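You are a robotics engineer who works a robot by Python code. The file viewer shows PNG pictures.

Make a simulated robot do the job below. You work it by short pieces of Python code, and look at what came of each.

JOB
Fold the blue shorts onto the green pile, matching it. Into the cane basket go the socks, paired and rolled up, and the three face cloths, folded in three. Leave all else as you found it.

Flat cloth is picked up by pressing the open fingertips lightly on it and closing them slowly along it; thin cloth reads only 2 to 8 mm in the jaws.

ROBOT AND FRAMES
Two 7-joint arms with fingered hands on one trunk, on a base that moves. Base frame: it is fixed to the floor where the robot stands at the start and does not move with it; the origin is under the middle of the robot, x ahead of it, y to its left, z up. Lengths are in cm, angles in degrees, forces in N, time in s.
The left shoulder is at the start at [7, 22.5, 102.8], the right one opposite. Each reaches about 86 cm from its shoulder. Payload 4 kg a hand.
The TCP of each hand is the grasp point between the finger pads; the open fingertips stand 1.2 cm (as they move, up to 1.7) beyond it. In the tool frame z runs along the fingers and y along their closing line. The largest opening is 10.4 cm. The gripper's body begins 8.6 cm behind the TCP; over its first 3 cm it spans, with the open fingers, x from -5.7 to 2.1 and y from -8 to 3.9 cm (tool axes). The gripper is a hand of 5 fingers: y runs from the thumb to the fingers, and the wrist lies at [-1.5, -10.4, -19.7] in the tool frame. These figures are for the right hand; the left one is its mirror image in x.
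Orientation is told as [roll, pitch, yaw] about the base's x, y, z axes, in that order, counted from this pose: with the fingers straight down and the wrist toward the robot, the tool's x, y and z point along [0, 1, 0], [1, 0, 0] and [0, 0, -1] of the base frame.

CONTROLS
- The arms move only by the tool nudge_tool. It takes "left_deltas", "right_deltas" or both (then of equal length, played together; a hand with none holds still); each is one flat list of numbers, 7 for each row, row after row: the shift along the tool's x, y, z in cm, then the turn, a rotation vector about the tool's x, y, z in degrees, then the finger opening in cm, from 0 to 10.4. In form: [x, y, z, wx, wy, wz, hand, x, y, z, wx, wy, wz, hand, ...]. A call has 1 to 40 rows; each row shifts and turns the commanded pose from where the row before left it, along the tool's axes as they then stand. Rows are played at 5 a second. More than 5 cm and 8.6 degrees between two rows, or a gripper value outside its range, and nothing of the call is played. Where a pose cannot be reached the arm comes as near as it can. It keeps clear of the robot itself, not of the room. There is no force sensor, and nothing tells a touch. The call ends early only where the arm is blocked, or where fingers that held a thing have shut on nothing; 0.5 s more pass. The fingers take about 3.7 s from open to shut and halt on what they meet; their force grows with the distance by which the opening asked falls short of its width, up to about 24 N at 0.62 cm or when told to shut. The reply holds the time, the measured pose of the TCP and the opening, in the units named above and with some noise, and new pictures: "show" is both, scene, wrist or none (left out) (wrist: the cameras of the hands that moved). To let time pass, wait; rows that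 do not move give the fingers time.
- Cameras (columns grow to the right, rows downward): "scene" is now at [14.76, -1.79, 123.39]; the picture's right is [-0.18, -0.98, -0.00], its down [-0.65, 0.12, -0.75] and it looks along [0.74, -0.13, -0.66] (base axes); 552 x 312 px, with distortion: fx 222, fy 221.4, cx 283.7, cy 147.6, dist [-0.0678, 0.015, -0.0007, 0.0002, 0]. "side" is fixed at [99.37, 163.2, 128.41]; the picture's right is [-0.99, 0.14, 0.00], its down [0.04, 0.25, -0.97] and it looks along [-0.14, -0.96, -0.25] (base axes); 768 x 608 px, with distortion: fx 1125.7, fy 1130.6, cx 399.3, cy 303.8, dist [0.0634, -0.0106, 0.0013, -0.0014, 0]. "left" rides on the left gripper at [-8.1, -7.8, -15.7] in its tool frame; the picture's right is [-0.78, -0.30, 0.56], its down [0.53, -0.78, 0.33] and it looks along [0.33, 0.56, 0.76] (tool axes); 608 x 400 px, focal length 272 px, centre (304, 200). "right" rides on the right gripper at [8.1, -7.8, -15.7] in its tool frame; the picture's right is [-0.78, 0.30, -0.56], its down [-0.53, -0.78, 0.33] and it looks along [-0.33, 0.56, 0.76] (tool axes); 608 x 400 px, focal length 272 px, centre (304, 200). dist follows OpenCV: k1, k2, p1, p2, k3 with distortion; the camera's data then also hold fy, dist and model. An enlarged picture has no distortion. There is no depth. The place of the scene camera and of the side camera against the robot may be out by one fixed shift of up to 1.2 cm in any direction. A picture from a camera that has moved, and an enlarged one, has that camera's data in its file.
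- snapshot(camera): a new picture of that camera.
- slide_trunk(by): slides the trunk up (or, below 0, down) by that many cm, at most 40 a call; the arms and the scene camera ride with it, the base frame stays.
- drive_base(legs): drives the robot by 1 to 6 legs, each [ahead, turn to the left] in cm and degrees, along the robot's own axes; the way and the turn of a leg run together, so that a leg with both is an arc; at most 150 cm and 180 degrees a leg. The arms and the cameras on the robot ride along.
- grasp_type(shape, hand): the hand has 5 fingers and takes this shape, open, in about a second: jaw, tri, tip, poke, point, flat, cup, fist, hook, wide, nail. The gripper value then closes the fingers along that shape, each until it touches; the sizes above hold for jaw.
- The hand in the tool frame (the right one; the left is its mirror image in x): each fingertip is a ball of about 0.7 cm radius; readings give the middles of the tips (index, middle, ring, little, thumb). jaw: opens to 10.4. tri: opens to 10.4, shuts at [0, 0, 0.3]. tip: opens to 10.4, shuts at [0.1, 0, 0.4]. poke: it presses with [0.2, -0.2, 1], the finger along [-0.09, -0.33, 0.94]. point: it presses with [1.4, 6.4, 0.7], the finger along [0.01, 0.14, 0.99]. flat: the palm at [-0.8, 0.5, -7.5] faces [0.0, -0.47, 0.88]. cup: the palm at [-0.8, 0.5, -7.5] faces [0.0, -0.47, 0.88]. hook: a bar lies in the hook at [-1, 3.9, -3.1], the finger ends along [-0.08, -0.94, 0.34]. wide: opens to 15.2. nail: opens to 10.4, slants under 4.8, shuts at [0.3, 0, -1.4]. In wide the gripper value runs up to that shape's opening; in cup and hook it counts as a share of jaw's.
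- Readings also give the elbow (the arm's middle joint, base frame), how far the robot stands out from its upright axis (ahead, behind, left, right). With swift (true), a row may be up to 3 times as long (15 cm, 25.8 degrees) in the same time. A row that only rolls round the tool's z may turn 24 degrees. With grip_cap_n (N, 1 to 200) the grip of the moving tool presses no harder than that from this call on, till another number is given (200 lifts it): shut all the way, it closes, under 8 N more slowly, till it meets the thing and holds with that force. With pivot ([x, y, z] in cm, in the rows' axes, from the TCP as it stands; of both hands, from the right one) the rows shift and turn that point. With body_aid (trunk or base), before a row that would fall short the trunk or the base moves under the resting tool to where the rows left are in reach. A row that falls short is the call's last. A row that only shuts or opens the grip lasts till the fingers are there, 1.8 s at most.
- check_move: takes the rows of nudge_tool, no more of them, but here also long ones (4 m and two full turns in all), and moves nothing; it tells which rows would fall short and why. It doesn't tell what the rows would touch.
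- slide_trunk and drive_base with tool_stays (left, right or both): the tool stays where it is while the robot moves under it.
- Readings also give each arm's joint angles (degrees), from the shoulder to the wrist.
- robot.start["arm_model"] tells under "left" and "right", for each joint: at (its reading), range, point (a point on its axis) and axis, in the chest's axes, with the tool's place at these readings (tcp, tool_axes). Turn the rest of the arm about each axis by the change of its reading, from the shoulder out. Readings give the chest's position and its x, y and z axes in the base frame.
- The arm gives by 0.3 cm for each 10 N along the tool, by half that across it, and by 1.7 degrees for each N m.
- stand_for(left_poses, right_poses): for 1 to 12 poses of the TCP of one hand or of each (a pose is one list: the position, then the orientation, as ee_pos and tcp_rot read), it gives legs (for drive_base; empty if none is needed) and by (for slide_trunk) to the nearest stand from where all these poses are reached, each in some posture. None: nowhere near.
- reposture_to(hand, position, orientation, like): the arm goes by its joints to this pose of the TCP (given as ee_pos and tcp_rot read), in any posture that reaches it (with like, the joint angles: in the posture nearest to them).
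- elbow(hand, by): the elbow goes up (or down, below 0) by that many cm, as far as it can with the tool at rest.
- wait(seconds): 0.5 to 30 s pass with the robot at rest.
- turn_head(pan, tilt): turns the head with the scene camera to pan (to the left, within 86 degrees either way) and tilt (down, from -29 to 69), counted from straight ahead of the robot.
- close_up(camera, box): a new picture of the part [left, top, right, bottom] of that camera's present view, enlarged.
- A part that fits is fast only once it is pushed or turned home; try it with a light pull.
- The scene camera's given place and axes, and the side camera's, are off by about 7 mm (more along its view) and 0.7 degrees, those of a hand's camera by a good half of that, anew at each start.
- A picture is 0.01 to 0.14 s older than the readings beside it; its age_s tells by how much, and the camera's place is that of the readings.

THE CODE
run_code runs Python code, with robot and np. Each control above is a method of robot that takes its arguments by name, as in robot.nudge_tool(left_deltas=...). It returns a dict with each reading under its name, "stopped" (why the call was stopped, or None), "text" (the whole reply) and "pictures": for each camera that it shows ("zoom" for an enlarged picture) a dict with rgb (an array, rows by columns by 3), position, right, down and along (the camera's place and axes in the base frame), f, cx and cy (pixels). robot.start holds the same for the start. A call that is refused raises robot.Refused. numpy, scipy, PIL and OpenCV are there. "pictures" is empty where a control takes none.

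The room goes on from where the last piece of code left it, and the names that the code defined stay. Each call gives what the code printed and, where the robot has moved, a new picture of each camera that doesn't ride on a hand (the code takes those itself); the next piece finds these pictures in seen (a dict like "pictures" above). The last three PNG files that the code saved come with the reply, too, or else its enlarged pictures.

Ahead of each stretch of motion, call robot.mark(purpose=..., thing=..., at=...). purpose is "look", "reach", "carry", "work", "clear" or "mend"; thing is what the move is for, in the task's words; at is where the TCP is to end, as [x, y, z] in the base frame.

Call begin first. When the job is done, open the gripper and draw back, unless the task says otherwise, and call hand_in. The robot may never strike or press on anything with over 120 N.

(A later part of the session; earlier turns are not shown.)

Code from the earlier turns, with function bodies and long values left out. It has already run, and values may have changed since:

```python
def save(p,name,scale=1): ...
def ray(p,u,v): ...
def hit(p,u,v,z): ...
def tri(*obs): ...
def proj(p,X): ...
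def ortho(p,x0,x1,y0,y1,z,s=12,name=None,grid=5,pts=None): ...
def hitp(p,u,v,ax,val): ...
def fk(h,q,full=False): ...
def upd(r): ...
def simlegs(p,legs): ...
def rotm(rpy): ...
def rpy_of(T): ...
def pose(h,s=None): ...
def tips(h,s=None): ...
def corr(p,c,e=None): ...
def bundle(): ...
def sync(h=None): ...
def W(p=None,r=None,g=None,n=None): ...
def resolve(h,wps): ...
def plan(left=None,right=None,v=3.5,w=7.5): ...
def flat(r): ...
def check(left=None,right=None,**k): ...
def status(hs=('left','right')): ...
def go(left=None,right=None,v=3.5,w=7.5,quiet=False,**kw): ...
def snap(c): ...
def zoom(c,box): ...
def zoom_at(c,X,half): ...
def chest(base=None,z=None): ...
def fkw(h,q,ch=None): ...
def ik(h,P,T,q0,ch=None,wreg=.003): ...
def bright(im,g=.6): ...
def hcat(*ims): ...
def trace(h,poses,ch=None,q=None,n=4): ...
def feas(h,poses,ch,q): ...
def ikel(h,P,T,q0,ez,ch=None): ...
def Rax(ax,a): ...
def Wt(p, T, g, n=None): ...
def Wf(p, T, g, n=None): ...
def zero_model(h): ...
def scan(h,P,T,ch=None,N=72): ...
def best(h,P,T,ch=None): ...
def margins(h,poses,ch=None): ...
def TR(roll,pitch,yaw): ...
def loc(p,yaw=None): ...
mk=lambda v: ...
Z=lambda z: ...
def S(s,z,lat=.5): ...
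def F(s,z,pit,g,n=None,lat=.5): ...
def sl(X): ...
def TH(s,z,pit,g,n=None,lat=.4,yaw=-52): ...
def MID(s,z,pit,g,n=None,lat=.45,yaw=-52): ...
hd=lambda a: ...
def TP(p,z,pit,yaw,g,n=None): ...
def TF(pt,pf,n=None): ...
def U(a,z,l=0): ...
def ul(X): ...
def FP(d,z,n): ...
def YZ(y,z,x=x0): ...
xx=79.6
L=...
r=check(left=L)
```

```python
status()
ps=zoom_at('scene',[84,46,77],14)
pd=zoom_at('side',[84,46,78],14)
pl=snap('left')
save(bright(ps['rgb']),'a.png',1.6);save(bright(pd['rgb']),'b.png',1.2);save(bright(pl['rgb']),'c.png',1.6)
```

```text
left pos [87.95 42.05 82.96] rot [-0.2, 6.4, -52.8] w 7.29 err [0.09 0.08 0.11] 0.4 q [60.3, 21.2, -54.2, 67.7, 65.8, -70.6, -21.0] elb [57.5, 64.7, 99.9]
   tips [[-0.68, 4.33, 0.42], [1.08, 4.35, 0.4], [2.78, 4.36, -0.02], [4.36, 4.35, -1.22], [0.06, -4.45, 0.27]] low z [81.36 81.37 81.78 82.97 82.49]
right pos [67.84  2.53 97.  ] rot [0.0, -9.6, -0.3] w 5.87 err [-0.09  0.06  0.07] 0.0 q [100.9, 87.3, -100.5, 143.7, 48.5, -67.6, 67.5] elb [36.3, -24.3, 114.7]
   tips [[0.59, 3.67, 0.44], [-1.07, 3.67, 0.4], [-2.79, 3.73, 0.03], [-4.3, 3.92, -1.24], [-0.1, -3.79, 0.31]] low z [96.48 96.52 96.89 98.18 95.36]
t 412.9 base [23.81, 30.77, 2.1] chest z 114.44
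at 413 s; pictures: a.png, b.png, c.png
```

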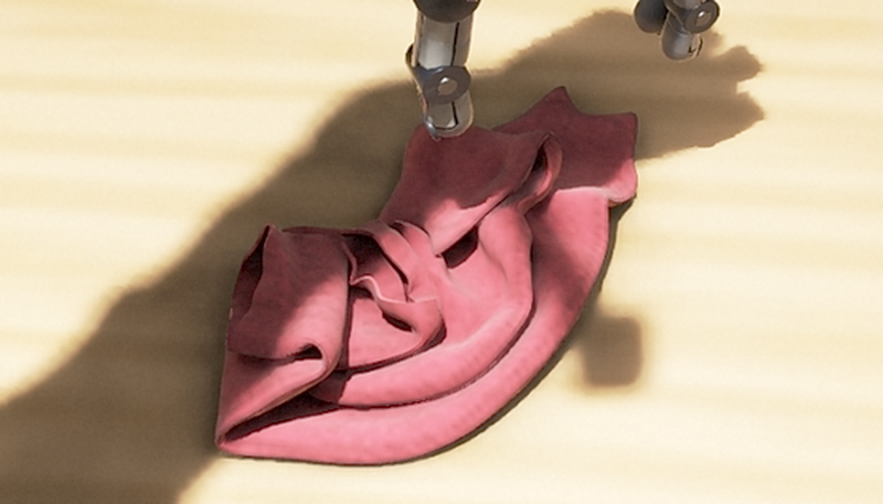

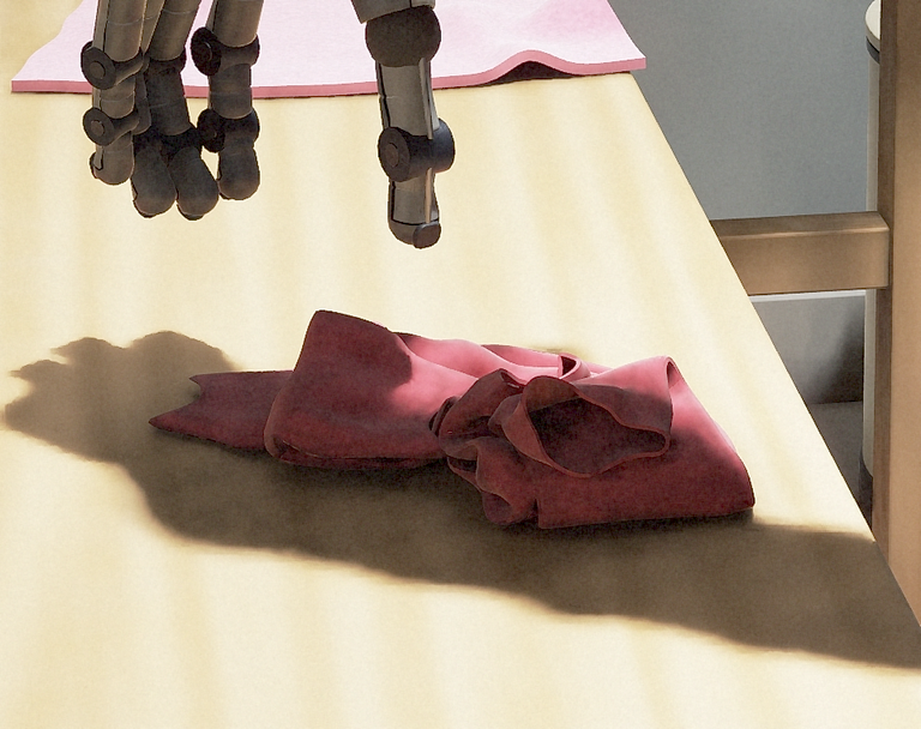

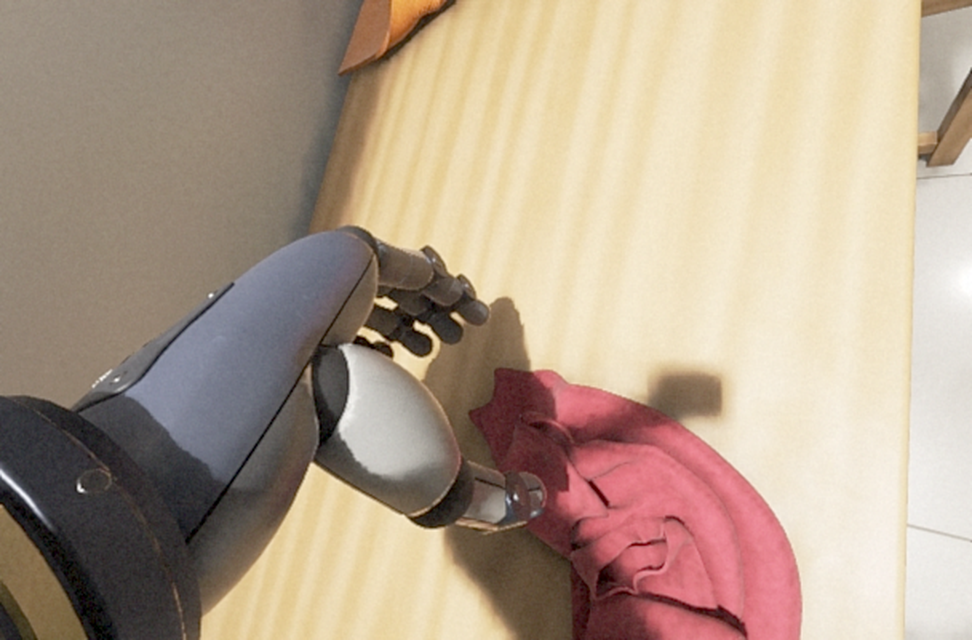

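```python
a=ortho(ps,72,98,34,58,76.8,s=28,grid=2)
b=ortho(zoom_at('left',[86,45,77],13),72,98,34,58,76.8,s=28,grid=2)
save(bright(hcat(a,b)),'a.png')
print(tips('left').round(2))
```

```text
[[89.98 38.25 82.06]
 [91.4  39.29 82.07]
 [92.78 40.28 82.48]
 [94.12 41.14 83.67]
 [85.31 45.63 83.19]]
at 413 s; pictures: a.png
```

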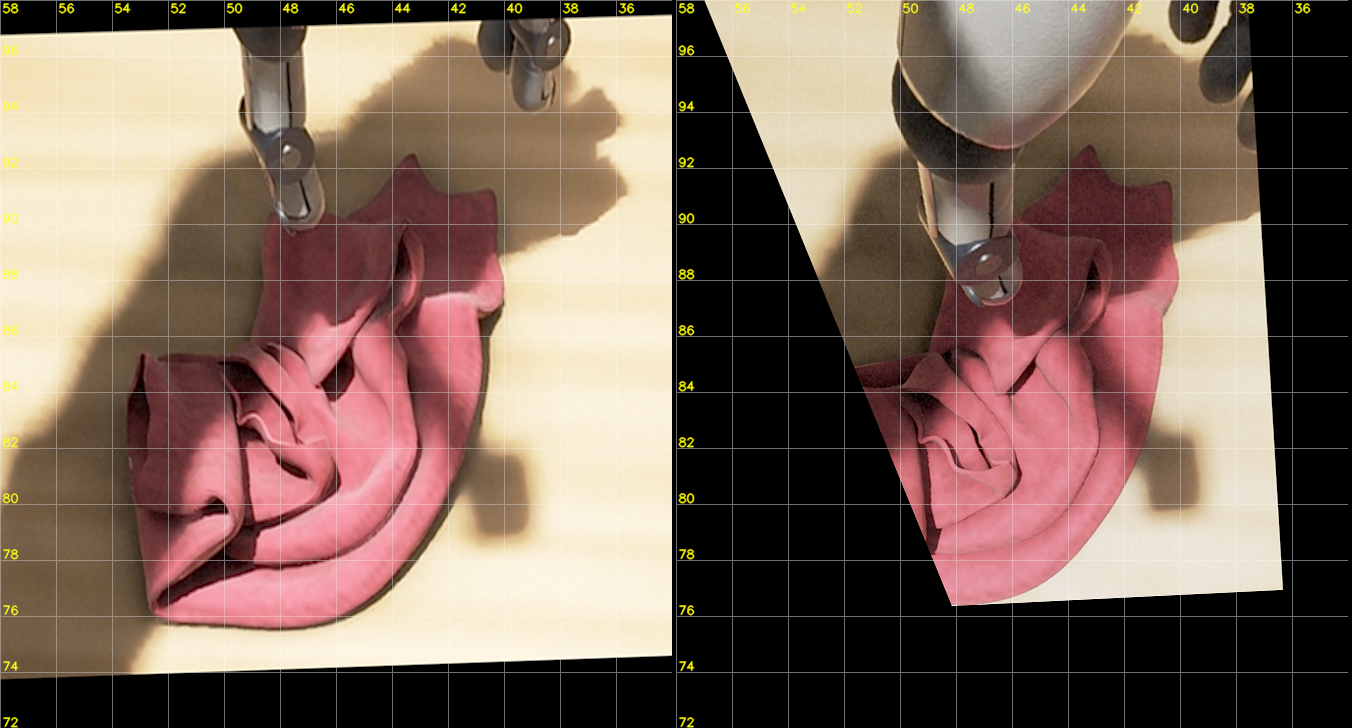

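```python
robot.mark(purpose='reach',thing='socks',at=[89.6,42.6,77.7])
th=np.array([86.5,45.3]);d=hd(-41)[:2]
def TD(th,zt,D,zf,n=None,d_=None):
    d_=d if d_ is None else d_
    return TF([th[0],th[1],zt],[th[0]+d_[0]*D,th[1]+d_[1]*D,zf],n)
wp=[TD(th,80.5,8.5,79.3,2),TD(th,77.85,8.5,76.78,3)]
check(left=wp)
go(left=wp,quiet=True)
robot.mark(purpose='work',thing='socks',at=[88.5,43.6,77.7])
go(left=[TD(th,77.8,7,76.76,3),TD(th,77.75,5.0,76.76,4)])
ps=zoom_at('scene',[86,45,77],12);pd=zoom_at('side',[86,45,78],12);pl=zoom_at('left',[88,44,77],10)
save(bright(ps['rgb']),'a.png',1.6);save(bright(pd['rgb']),'b.png',1.2);save(bright(pl['rgb']),'c.png',1.6)
```

```text
5 rows: every row is in reach
left fingertips at the last pose, as now bent (base frame): [[92.6, 39.3, 76.8], [93.7, 40.5, 76.8], [94.9, 41.7, 77.2], [96.0, 42.8, 78.5], [86.5, 45.4, 78.0]]
left pos [88.48 43.67 77.67] rot [-0.1, 11.1, -40.9] w 3.3 err [0.04 0.05 0.07] 0.2 q [57.9, 19.2, -56.1, 62.3, 58.1, -67.8, -10.8] elb [57.2, 63.6, 98.5]
   tips [[-0.55, 2.38, 0.34], [1.06, 2.52, 0.43], [2.66, 2.45, -0.05], [4.15, 2.69, -1.2], [0.06, -2.49, 0.33]] low z [76.18 76.06 76.54 77.62 77.13]
t 416.4 base [23.82, 30.77, 2.1] chest z 114.44
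at 417 s; pictures: scene, side, a.png, b.png, c.png
```

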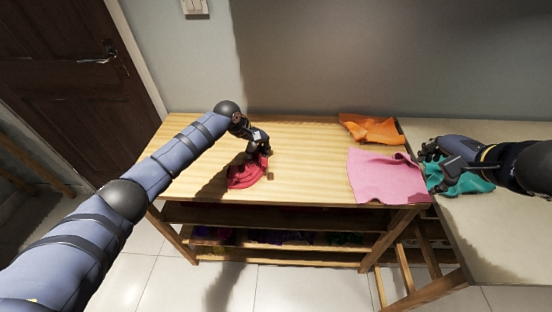

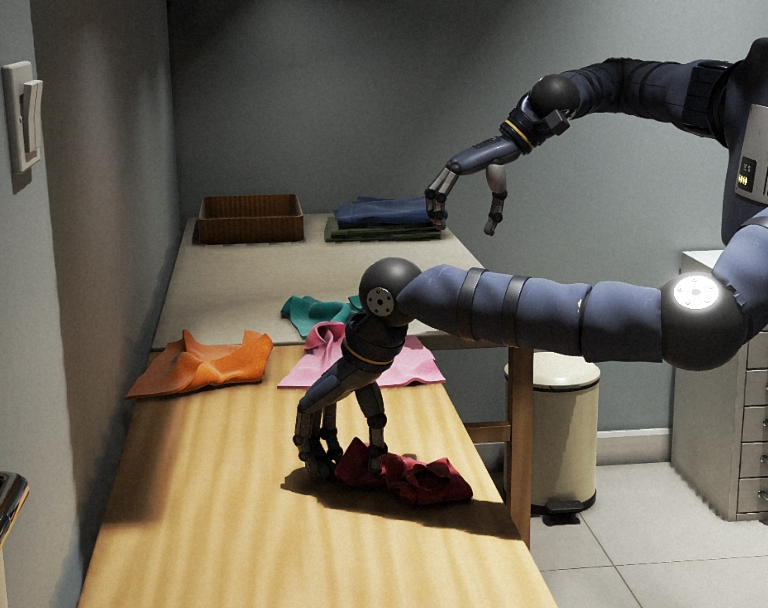

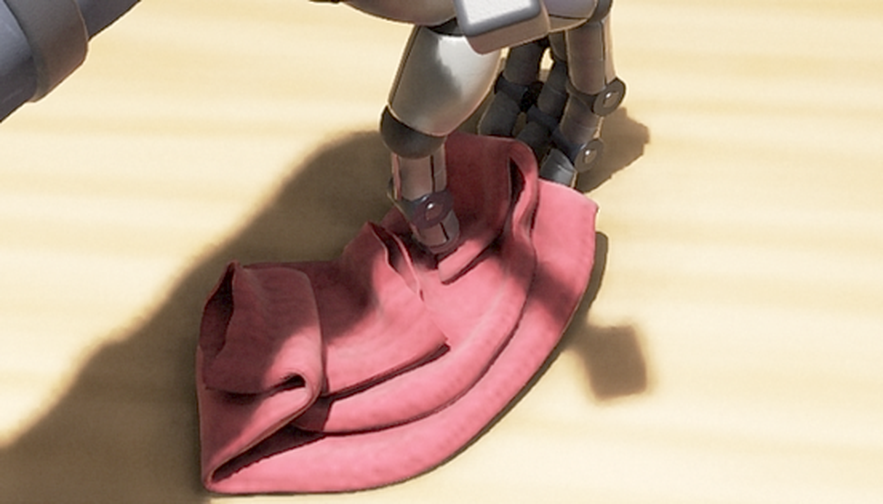

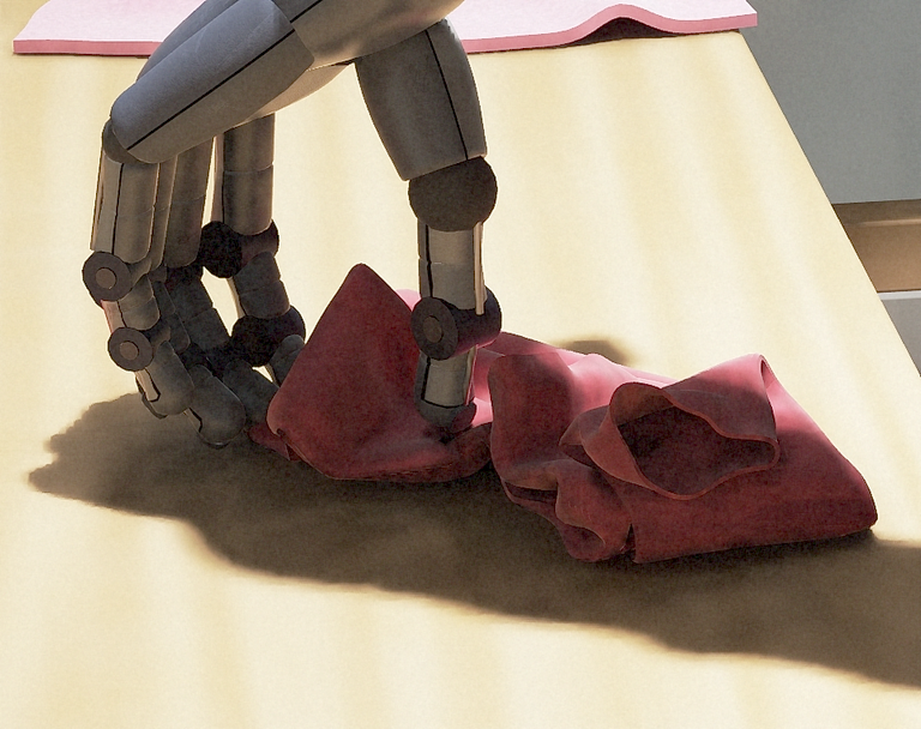

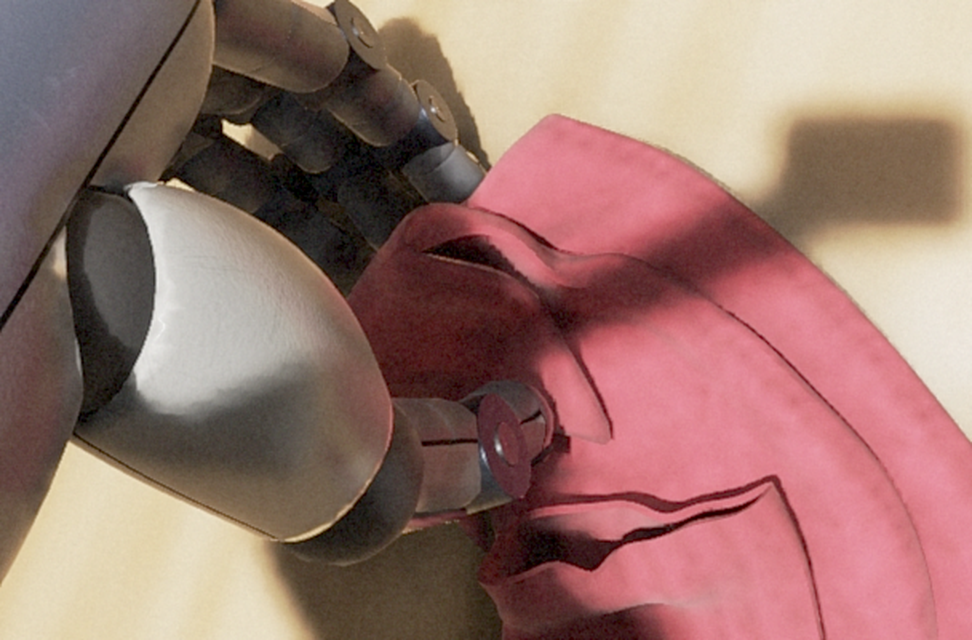

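```python
def FP(p,z,pit,yaw,g,n=None): return Wf([p[0],p[1],z],[0,pit,yaw],g,n)
go(left=[FP(th+d*3.6,76.76,13,-41,2.0,3),FP(th+d*2.3,76.76,14,-41,0.6,3),FP(th+d*1.9,76.76,14,-41,0.0,3)])
ps=zoom_at('scene',[86,45,77],12);pd=zoom_at('side',[86,45,78],12);pl=zoom_at('left',[88,44,77],10)
save(bright(ps['rgb']),'a.png',1.6);save(bright(pd['rgb']),'b.png',1.2);save(bright(pl['rgb']),'c.png',1.6)
```

```text
left pos [87.5  44.4  77.51] rot [-0.2, 13.6, -41.0] w 0.53 err [ 0.02 -0.05  0.19] 0.4 q [57.9, 19.9, -56.6, 63.3, 58.1, -70.2, -10.1] elb [57.1, 64.0, 98.6]
   tips [[-0.5, 1.39, 0.38], [1.06, 1.02, 0.5], [2.74, 0.61, -0.03], [4.23, 0.79, -1.2], [0.04, -0.49, 0.24]] low z [76.12 76.08 76.69 77.78 76.69]
t 430.4 base [23.82, 30.77, 2.1] chest z 114.44
at 430 s; pictures: scene, side, a.png, b.png, c.png
```

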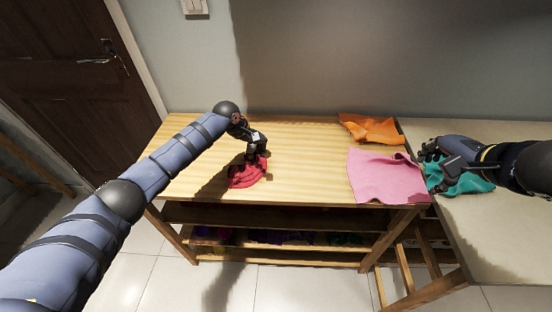

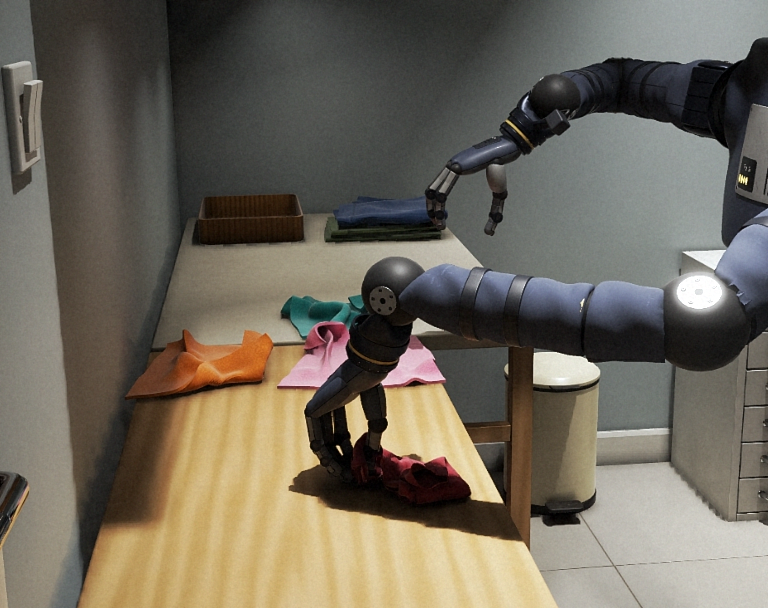

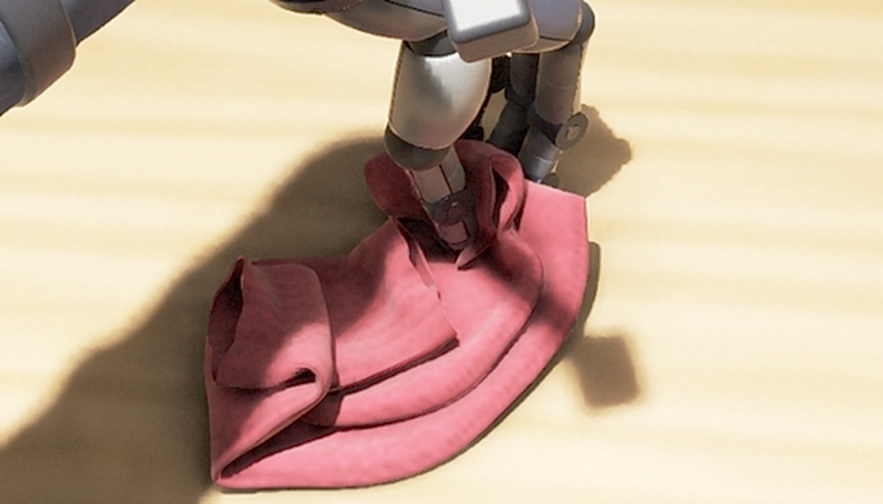

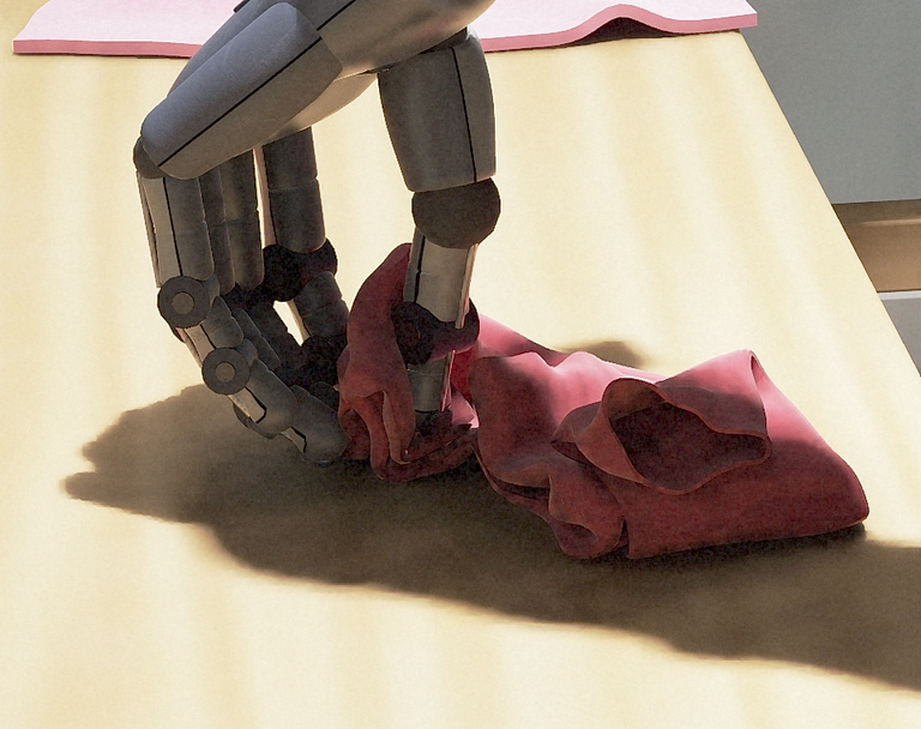

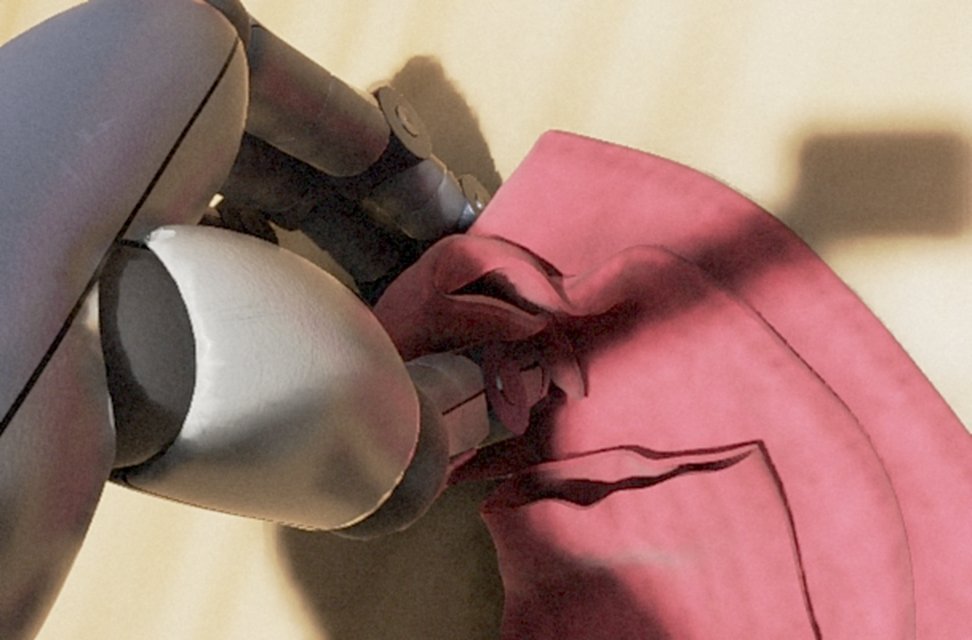

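```python
trace('left',[([86.8,45.3,80],[0,0,-44]),([85.3,47,82],[0,-18,-50]),([83.3,49.2,82.2],[0,-34,-58]),([82,50.5,79.8],[0,-44,-65])])
robot.mark(purpose='work',thing='socks',at=[82,50.5,79.8])
go(left=[W([87.0,45.0,79.8],[0,1,-44],0,3),W([85.6,46.6,81.8],[0,-16,-50],0,3)])
ps=zoom_at('scene',[84,47,78],12);pd=zoom_at('side',[84,47,79],12);pl=zoom_at('left',[85,46,78],10)
save(bright(ps['rgb']),'a.png',1.6);save(bright(pd['rgb']),'b.png',1.2);save(bright(pl['rgb']),'c.png',1.6)
```

```text
left [86.8, 45.3, 80] q [ 51.  29. -51.  77.  62. -61. -13.] err 0.0 elb [53. 69. 97.] wr [ 80.  54. 100.]
left [85.3, 47, 82] q [ 40.  37. -42.  86.  77. -47. -31.] err 0.0 elb [48. 73. 95.] wr [76. 60. 98.]
left [83.3, 49.2, 82.2] q [ 28.  37. -27.  82. 103. -49. -66.] err 0.0 elb [44. 73. 92.] wr [74. 67. 93.]
left [82, 50.5, 79.8] q [ 26.  31. -19.  69. 117. -63. -88.] err 0.0 elb [43. 70. 90.] wr [74. 70. 87.]
left pos [85.63 46.6  81.88] rot [-0.2, -16.2, -50.0] w 0.63 err [0.03 0.   0.08] 0.3 q [42.4, 36.8, -44.1, 84.7, 76.2, -48.4, -29.6] elb [48.8, 72.7, 95.4]
   tips [[-0.5, 1.51, 0.4], [1.09, 1.14, 0.47], [2.74, 0.61, -0.03], [4.17, 0.81, -1.16], [-0.08, -0.35, 0.08]] low z [81.22 81.04 81.37 82.51 81.01]
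t 432.2 base [23.82, 30.77, 2.1] chest z 114.53
at 433 s; pictures: scene, side, a.png, b.png, c.png
```

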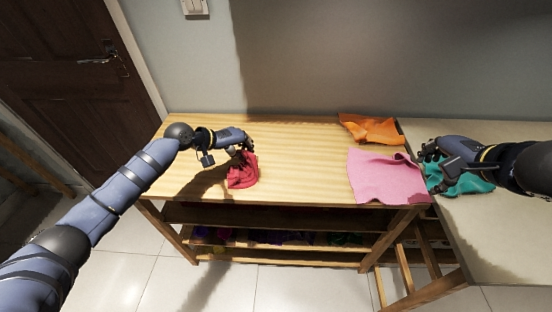

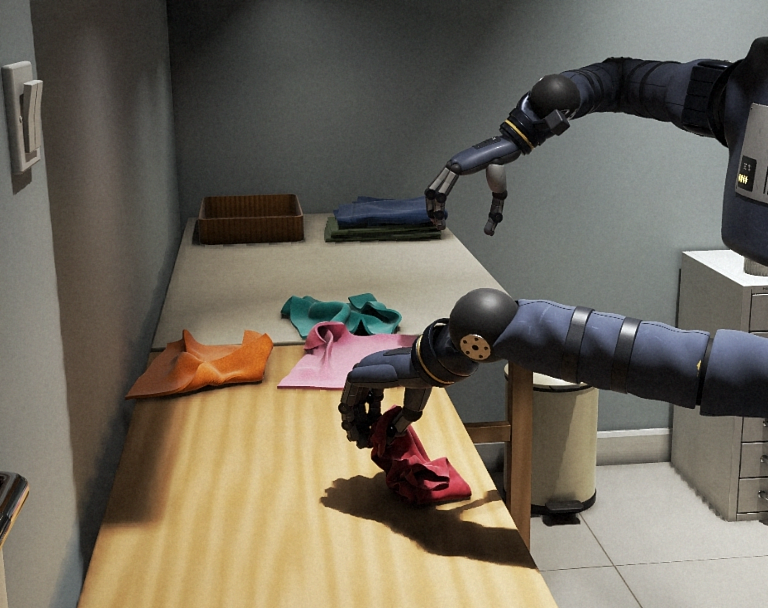

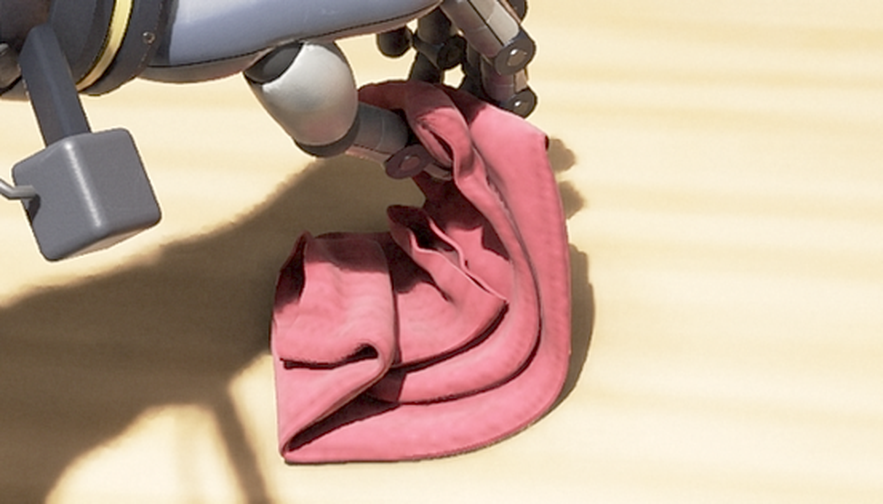

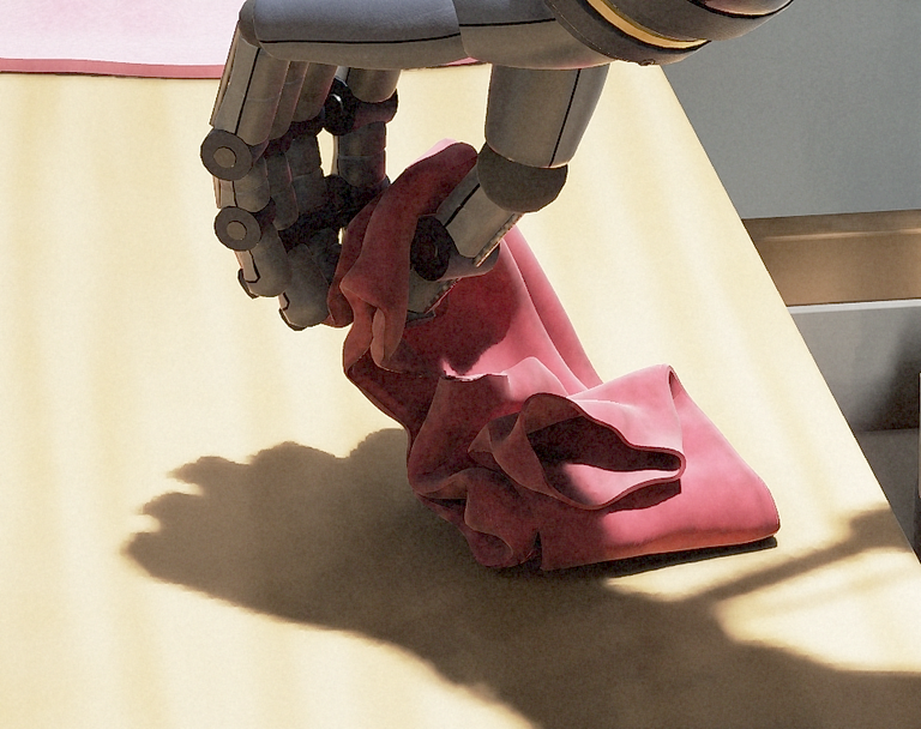

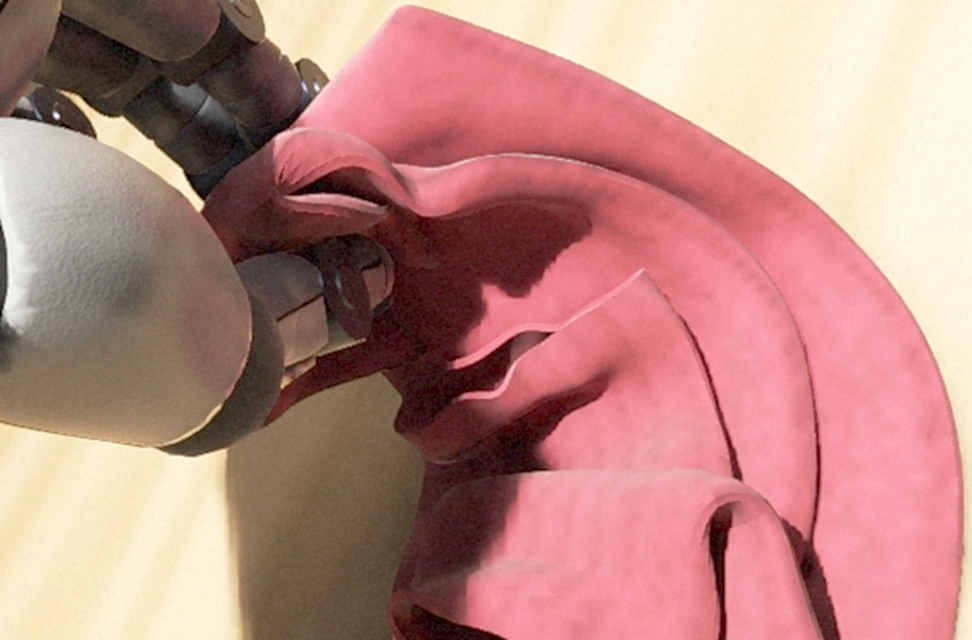

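```python
go(left=[W([83.8,48.6,82.7],[0,-30,-54],0,3),W([81.8,51.0,82.3],[0,-42,-58],0,3)])
ps=zoom_at('scene',[82,49,78],12);pd=zoom_at('side',[82,49,79],12);pl=zoom_at('left',[82,49,78],10)
save(bright(ps['rgb']),'a.png',1.6);save(bright(pd['rgb']),'b.png',1.2);save(bright(pl['rgb']),'c.png',1.6)
```

```text
left pos [81.8  51.04 82.34] rot [0.1, -42.0, -58.0] w 0.59 err [0.   0.04 0.04] 0.1 q [22.0, 37.3, -21.1, 81.4, 115.2, -50.3, -78.1] elb [41.1, 73.2, 90.5]
   tips [[-0.45, 1.59, 0.34], [1.09, 1.14, 0.47], [2.74, 0.61, -0.03], [4.17, 0.81, -1.16], [-0.02, -0.32, 0.09]] low z [82.45 82.05 82.07 83.05 81.36]
t 436.8 base [23.82, 30.77, 2.1] chest z 114.54
at 438 s; pictures: scene, side, a.png, b.png, c.png
```

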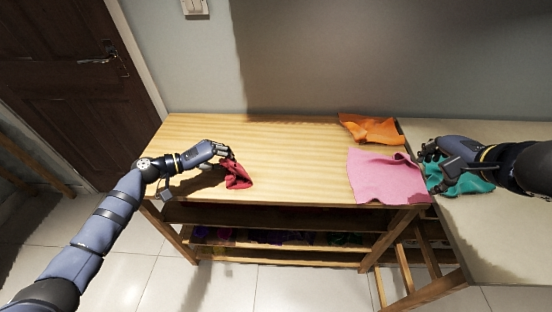

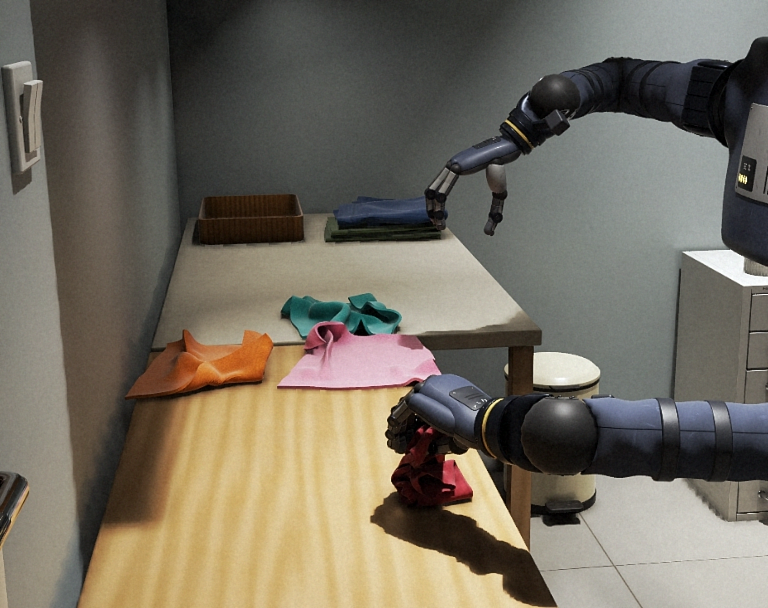

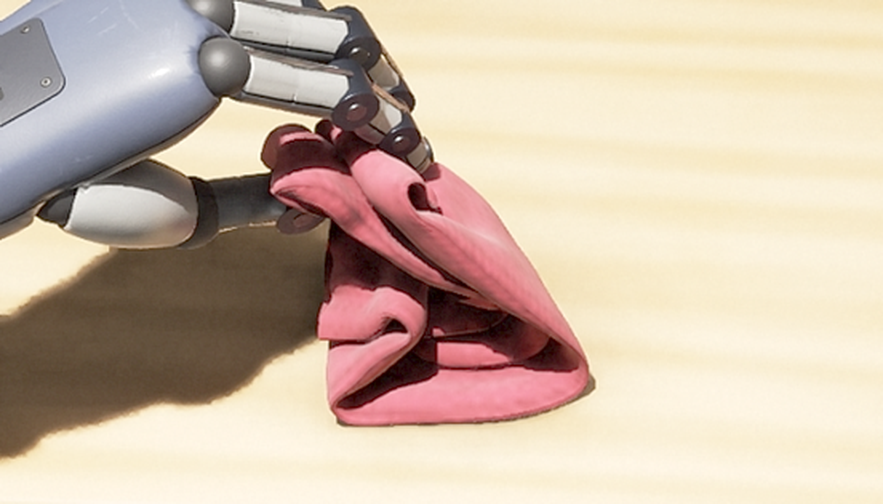

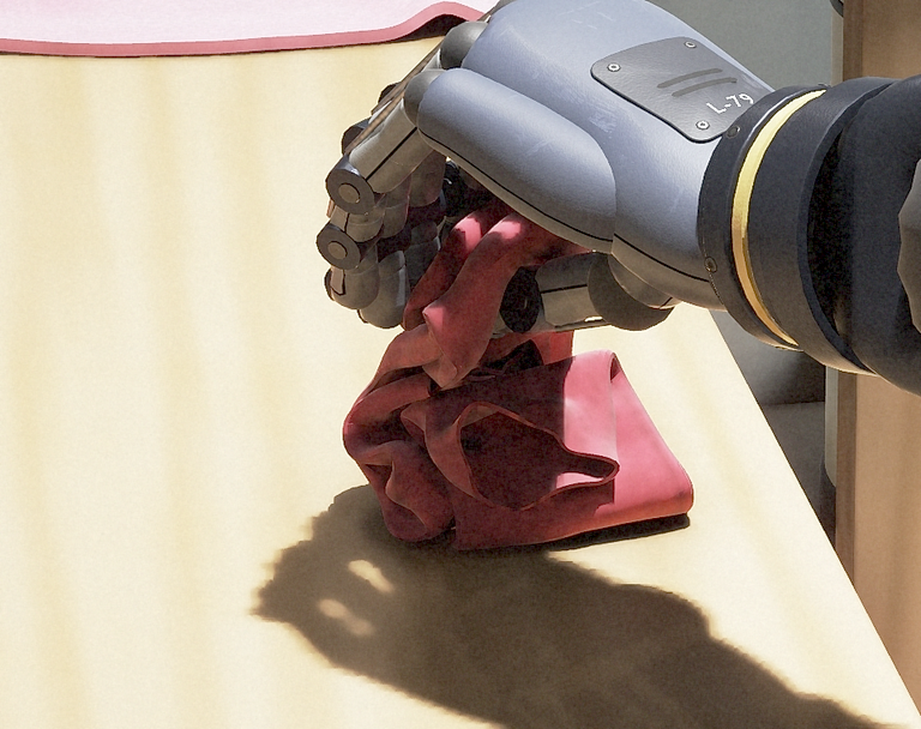

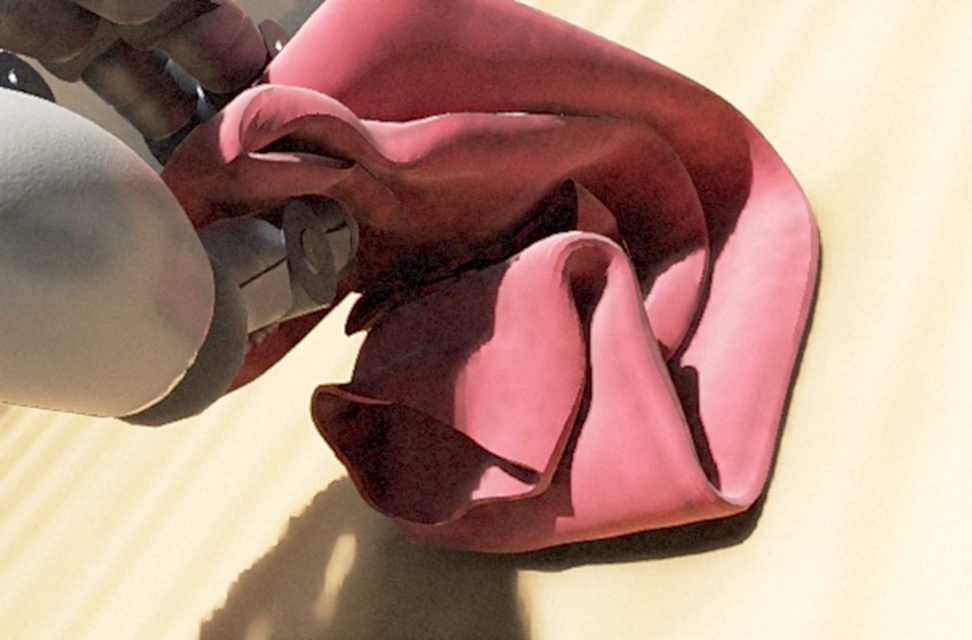

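```python
a=ortho(ps,72,92,40,60,76.5,s=32,grid=2)
b=ortho(pl,72,92,40,60,76.5,s=32,grid=2)
save(bright(hcat(a,b)),'a.png')
s=1.6
print(tri((ps,415/s,328/s),(pd,612/1.2,355/1.2),(pl,590/s,235/s)))
print(tri((ps,320/s,338/s),(pd,615/1.2,467/1.2),(pl,545/s,488/s)))
print(tri((ps,338/s,420/s),(pd,690/1.2,508/1.2),(pl,750/s,503/s)))
print(tips('left').round(1))
```

```text
(array([78.14, 49.18, 79.41]), [0.21, 0.22, 0.38])
(array([78.68, 52.67, 77.78]), [0.12, 0.16, 0.25])
(array([76.54, 51.76, 76.25]), [0.21, 0.29, 0.41])
[[82.2 49.6 83.2]
 [83.3 50.6 82.8]
 [84.4 52.1 82.8]
 [85.2 53.4 83.7]
 [81.7 51.2 82.1]]
at 438 s; pictures: a.png
```

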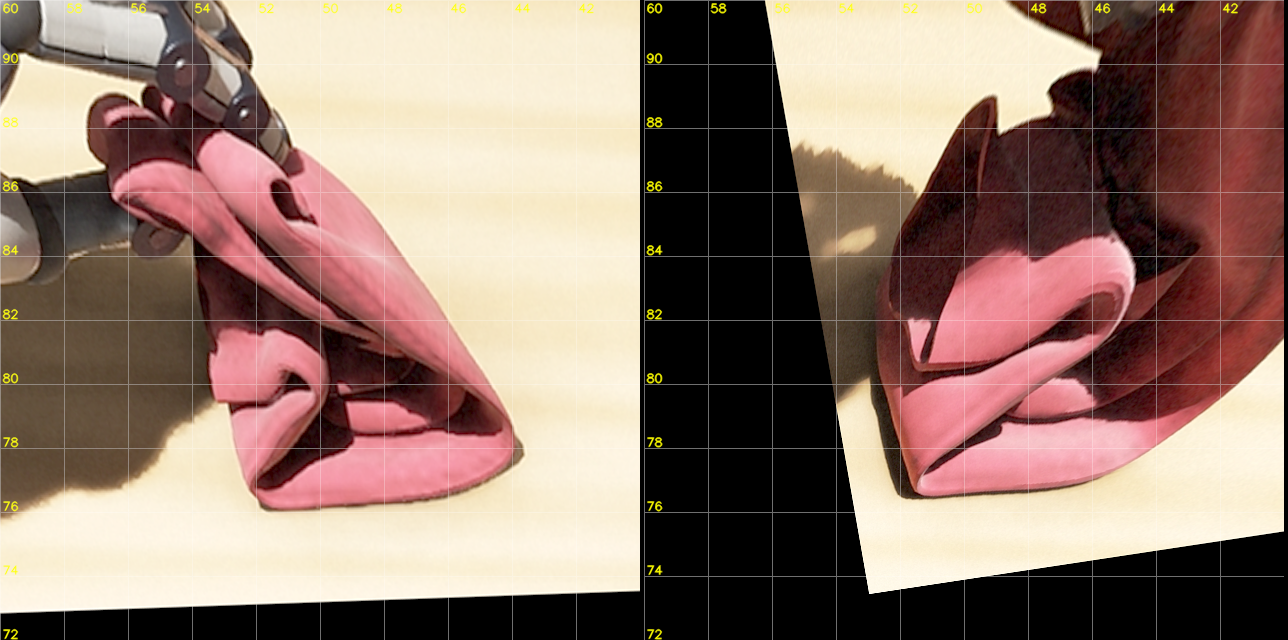

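```python
print([j['range'] for j in robot.start['arm_model']['left']['joints']] if 'joints' in robot.start['arm_model']['left'] else robot.start['arm_model']['left'].keys())
trace('left',[([81.4,52.3,81.6],[0,-43,-62]),([81.2,53.2,79.8],[0,-42,-66])])
wp=[W([81.4,52.3,81.6],[0,-43,-62],0,2),W([81.2,53.1,79.8],[0,-42,-66],0,3)]
r=check(left=wp)
if 'short' not in r['text']:
    go(left=wp)
ps=zoom_at('scene',[82,50,78],12);pd=zoom_at('side',[82,50,79],12);pl=zoom_at('left',[81,50,78],10)
save(bright(ps['rgb']),'a.png',1.6);save(bright(pd['rgb']),'b.png',1.2);save(bright(pl['rgb']),'c.png',1.6)
```

```text
dict_keys(['at', 'range', 'point', 'axis', 'slides', 'tcp', 'tool_axes'])
left [81.4, 52.3, 81.6] q [ 23.  36. -20.  75. 119. -58. -84.] err 0.0 elb [42. 73. 91.] wr [73. 72. 89.]
left [81.2, 53.2, 79.8] q [ 26.  35. -21.  68. 120. -65. -89.] err 0.0 elb [43. 72. 91.] wr [74. 73. 87.]
5 rows: every row is in reach
left fingertips at the last pose, as now bent (base frame): [[81.4, 51.6, 80.7], [82.7, 52.4, 80.3], [83.9, 53.8, 80.3], [85.0, 55.0, 81.3], [81.1, 53.2, 79.6]]
left pos [81.22 53.1  79.86] rot [-0.3, -42.1, -65.7] w 0.59 err [0.02 0.   0.06] 0.3 q [26.1, 35.1, -20.6, 68.4, 119.3, -64.6, -88.2] elb [43.2, 72.2, 90.8]
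   tips [[-0.45, 1.59, 0.34], [1.09, 1.14, 0.47], [2.74, 0.61, -0.03], [4.17, 0.81, -1.16], [-0.26, -0.32, 0.1]] low z [79.98 79.57 79.58 80.55 78.87]
t 442.2 base [23.81, 30.77, 2.1] chest z 114.53
at 443 s; pictures: scene, side, a.png, b.png, c.png
```

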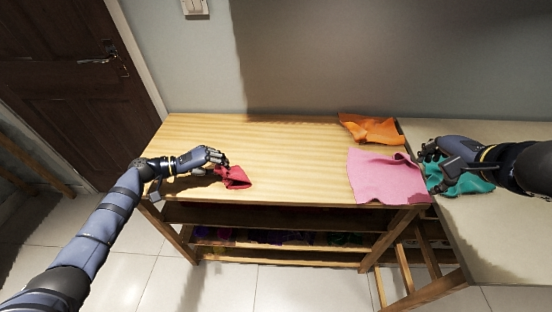

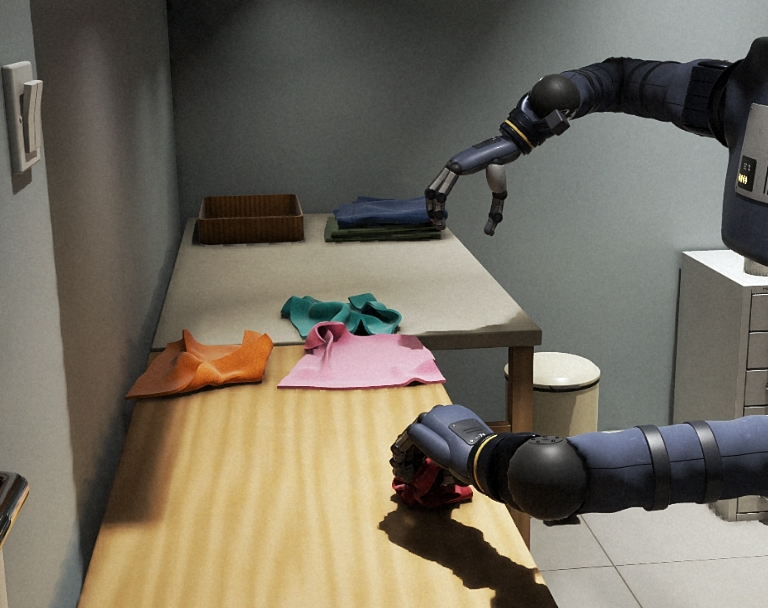

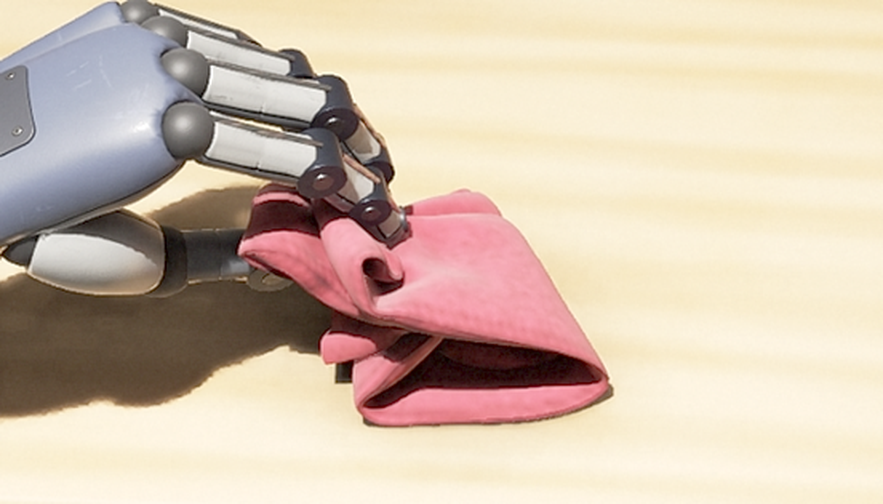

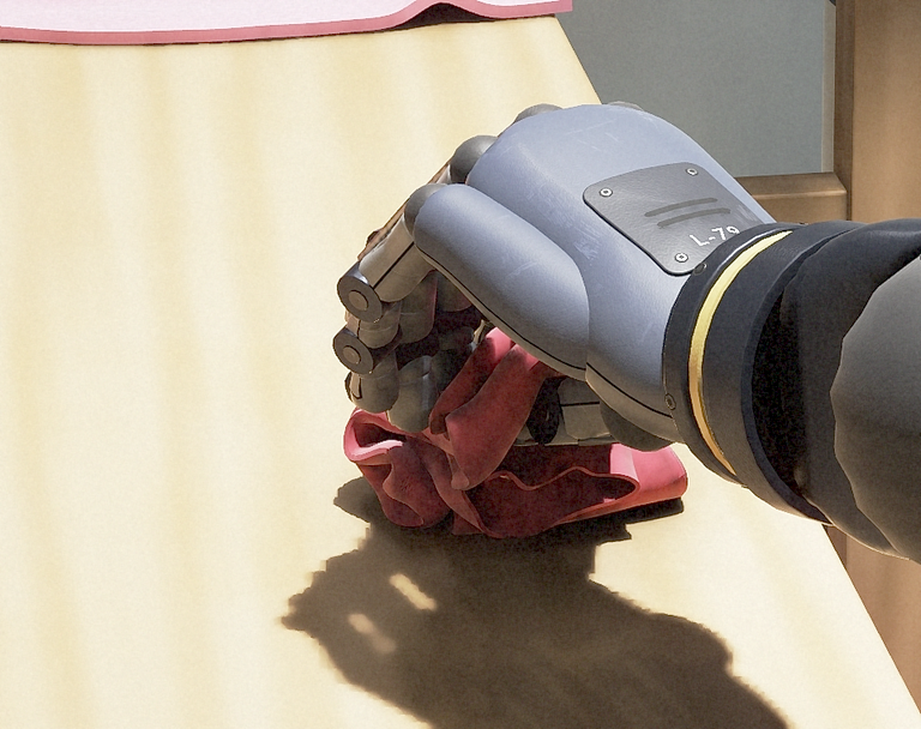

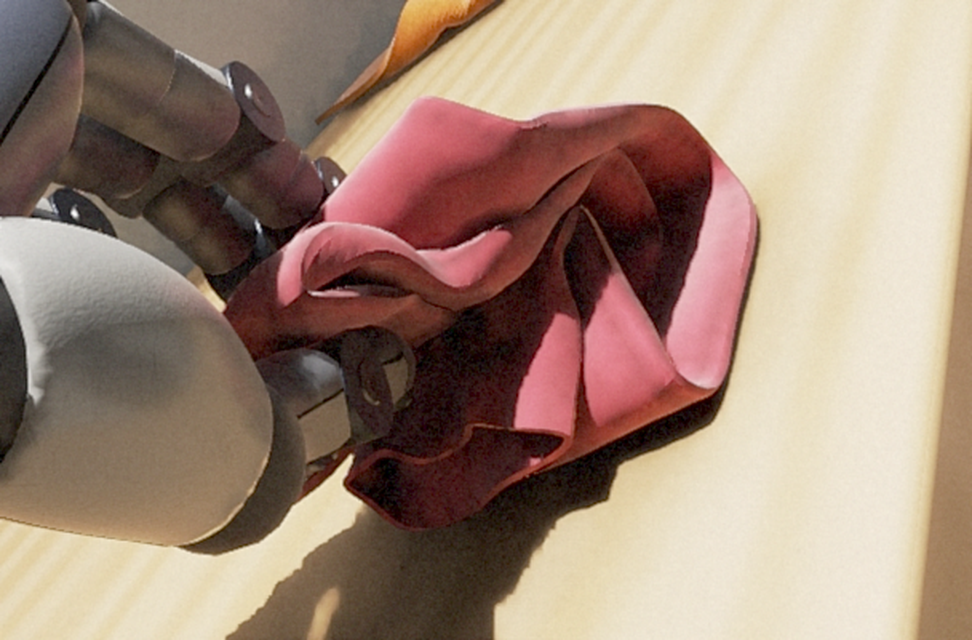

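```python
F=np.array([81.8,51.7]);dd=hd(-66)[:2]
def FD(F,zf,D,zt,dd,n=None): return TF([F[0]-dd[0]*D,F[1]-dd[1]*D,zt],[F[0],F[1],zf],n)
wp=[FD(F,80.0,2.6,78.8,dd,3),FD(F,79.0,4.0,78.0,dd,3),FD(F,78.9,8.3,77.3,dd,6)]
r=check(left=wp)
if 'short' not in r['text']:
    go(left=wp)
ps=zoom_at('scene',[82,52,78],12);pd=zoom_at('side',[82,52,79],12);pl=zoom_at('left',[81,52,78],10)
save(bright(ps['rgb']),'a.png',1.6);save(bright(pd['rgb']),'b.png',1.2);save(bright(pl['rgb']),'c.png',1.6)
```

```text
12 rows: every row is in reach
left fingertips at the last pose, as now bent (base frame): [[80.3, 53.8, 78.4], [81.6, 54.8, 78.3], [82.8, 56.1, 78.6], [84.2, 56.7, 79.9], [79.8, 55.7, 78.4]]
left pos [80.1  55.55 78.51] rot [-0.1, -11.2, -65.7] w 7.29 err [ 0.01 -0.    0.07] 0.4 q [37.7, 44.4, -38.7, 79.7, 94.4, -62.3, -59.0] elb [45.5, 76.1, 96.1]
   tips [[-0.58, 4.63, 0.37], [1.16, 4.19, 0.33], [2.81, 4.18, -0.02], [4.32, 4.44, -1.26], [0.02, -4.24, 0.25]] low z [78.35 78.3  78.64 79.9  76.74]
t 448.1 base [23.82, 30.77, 2.1] chest z 114.49
at 449 s; pictures: scene, side, a.png, b.png, c.png
```

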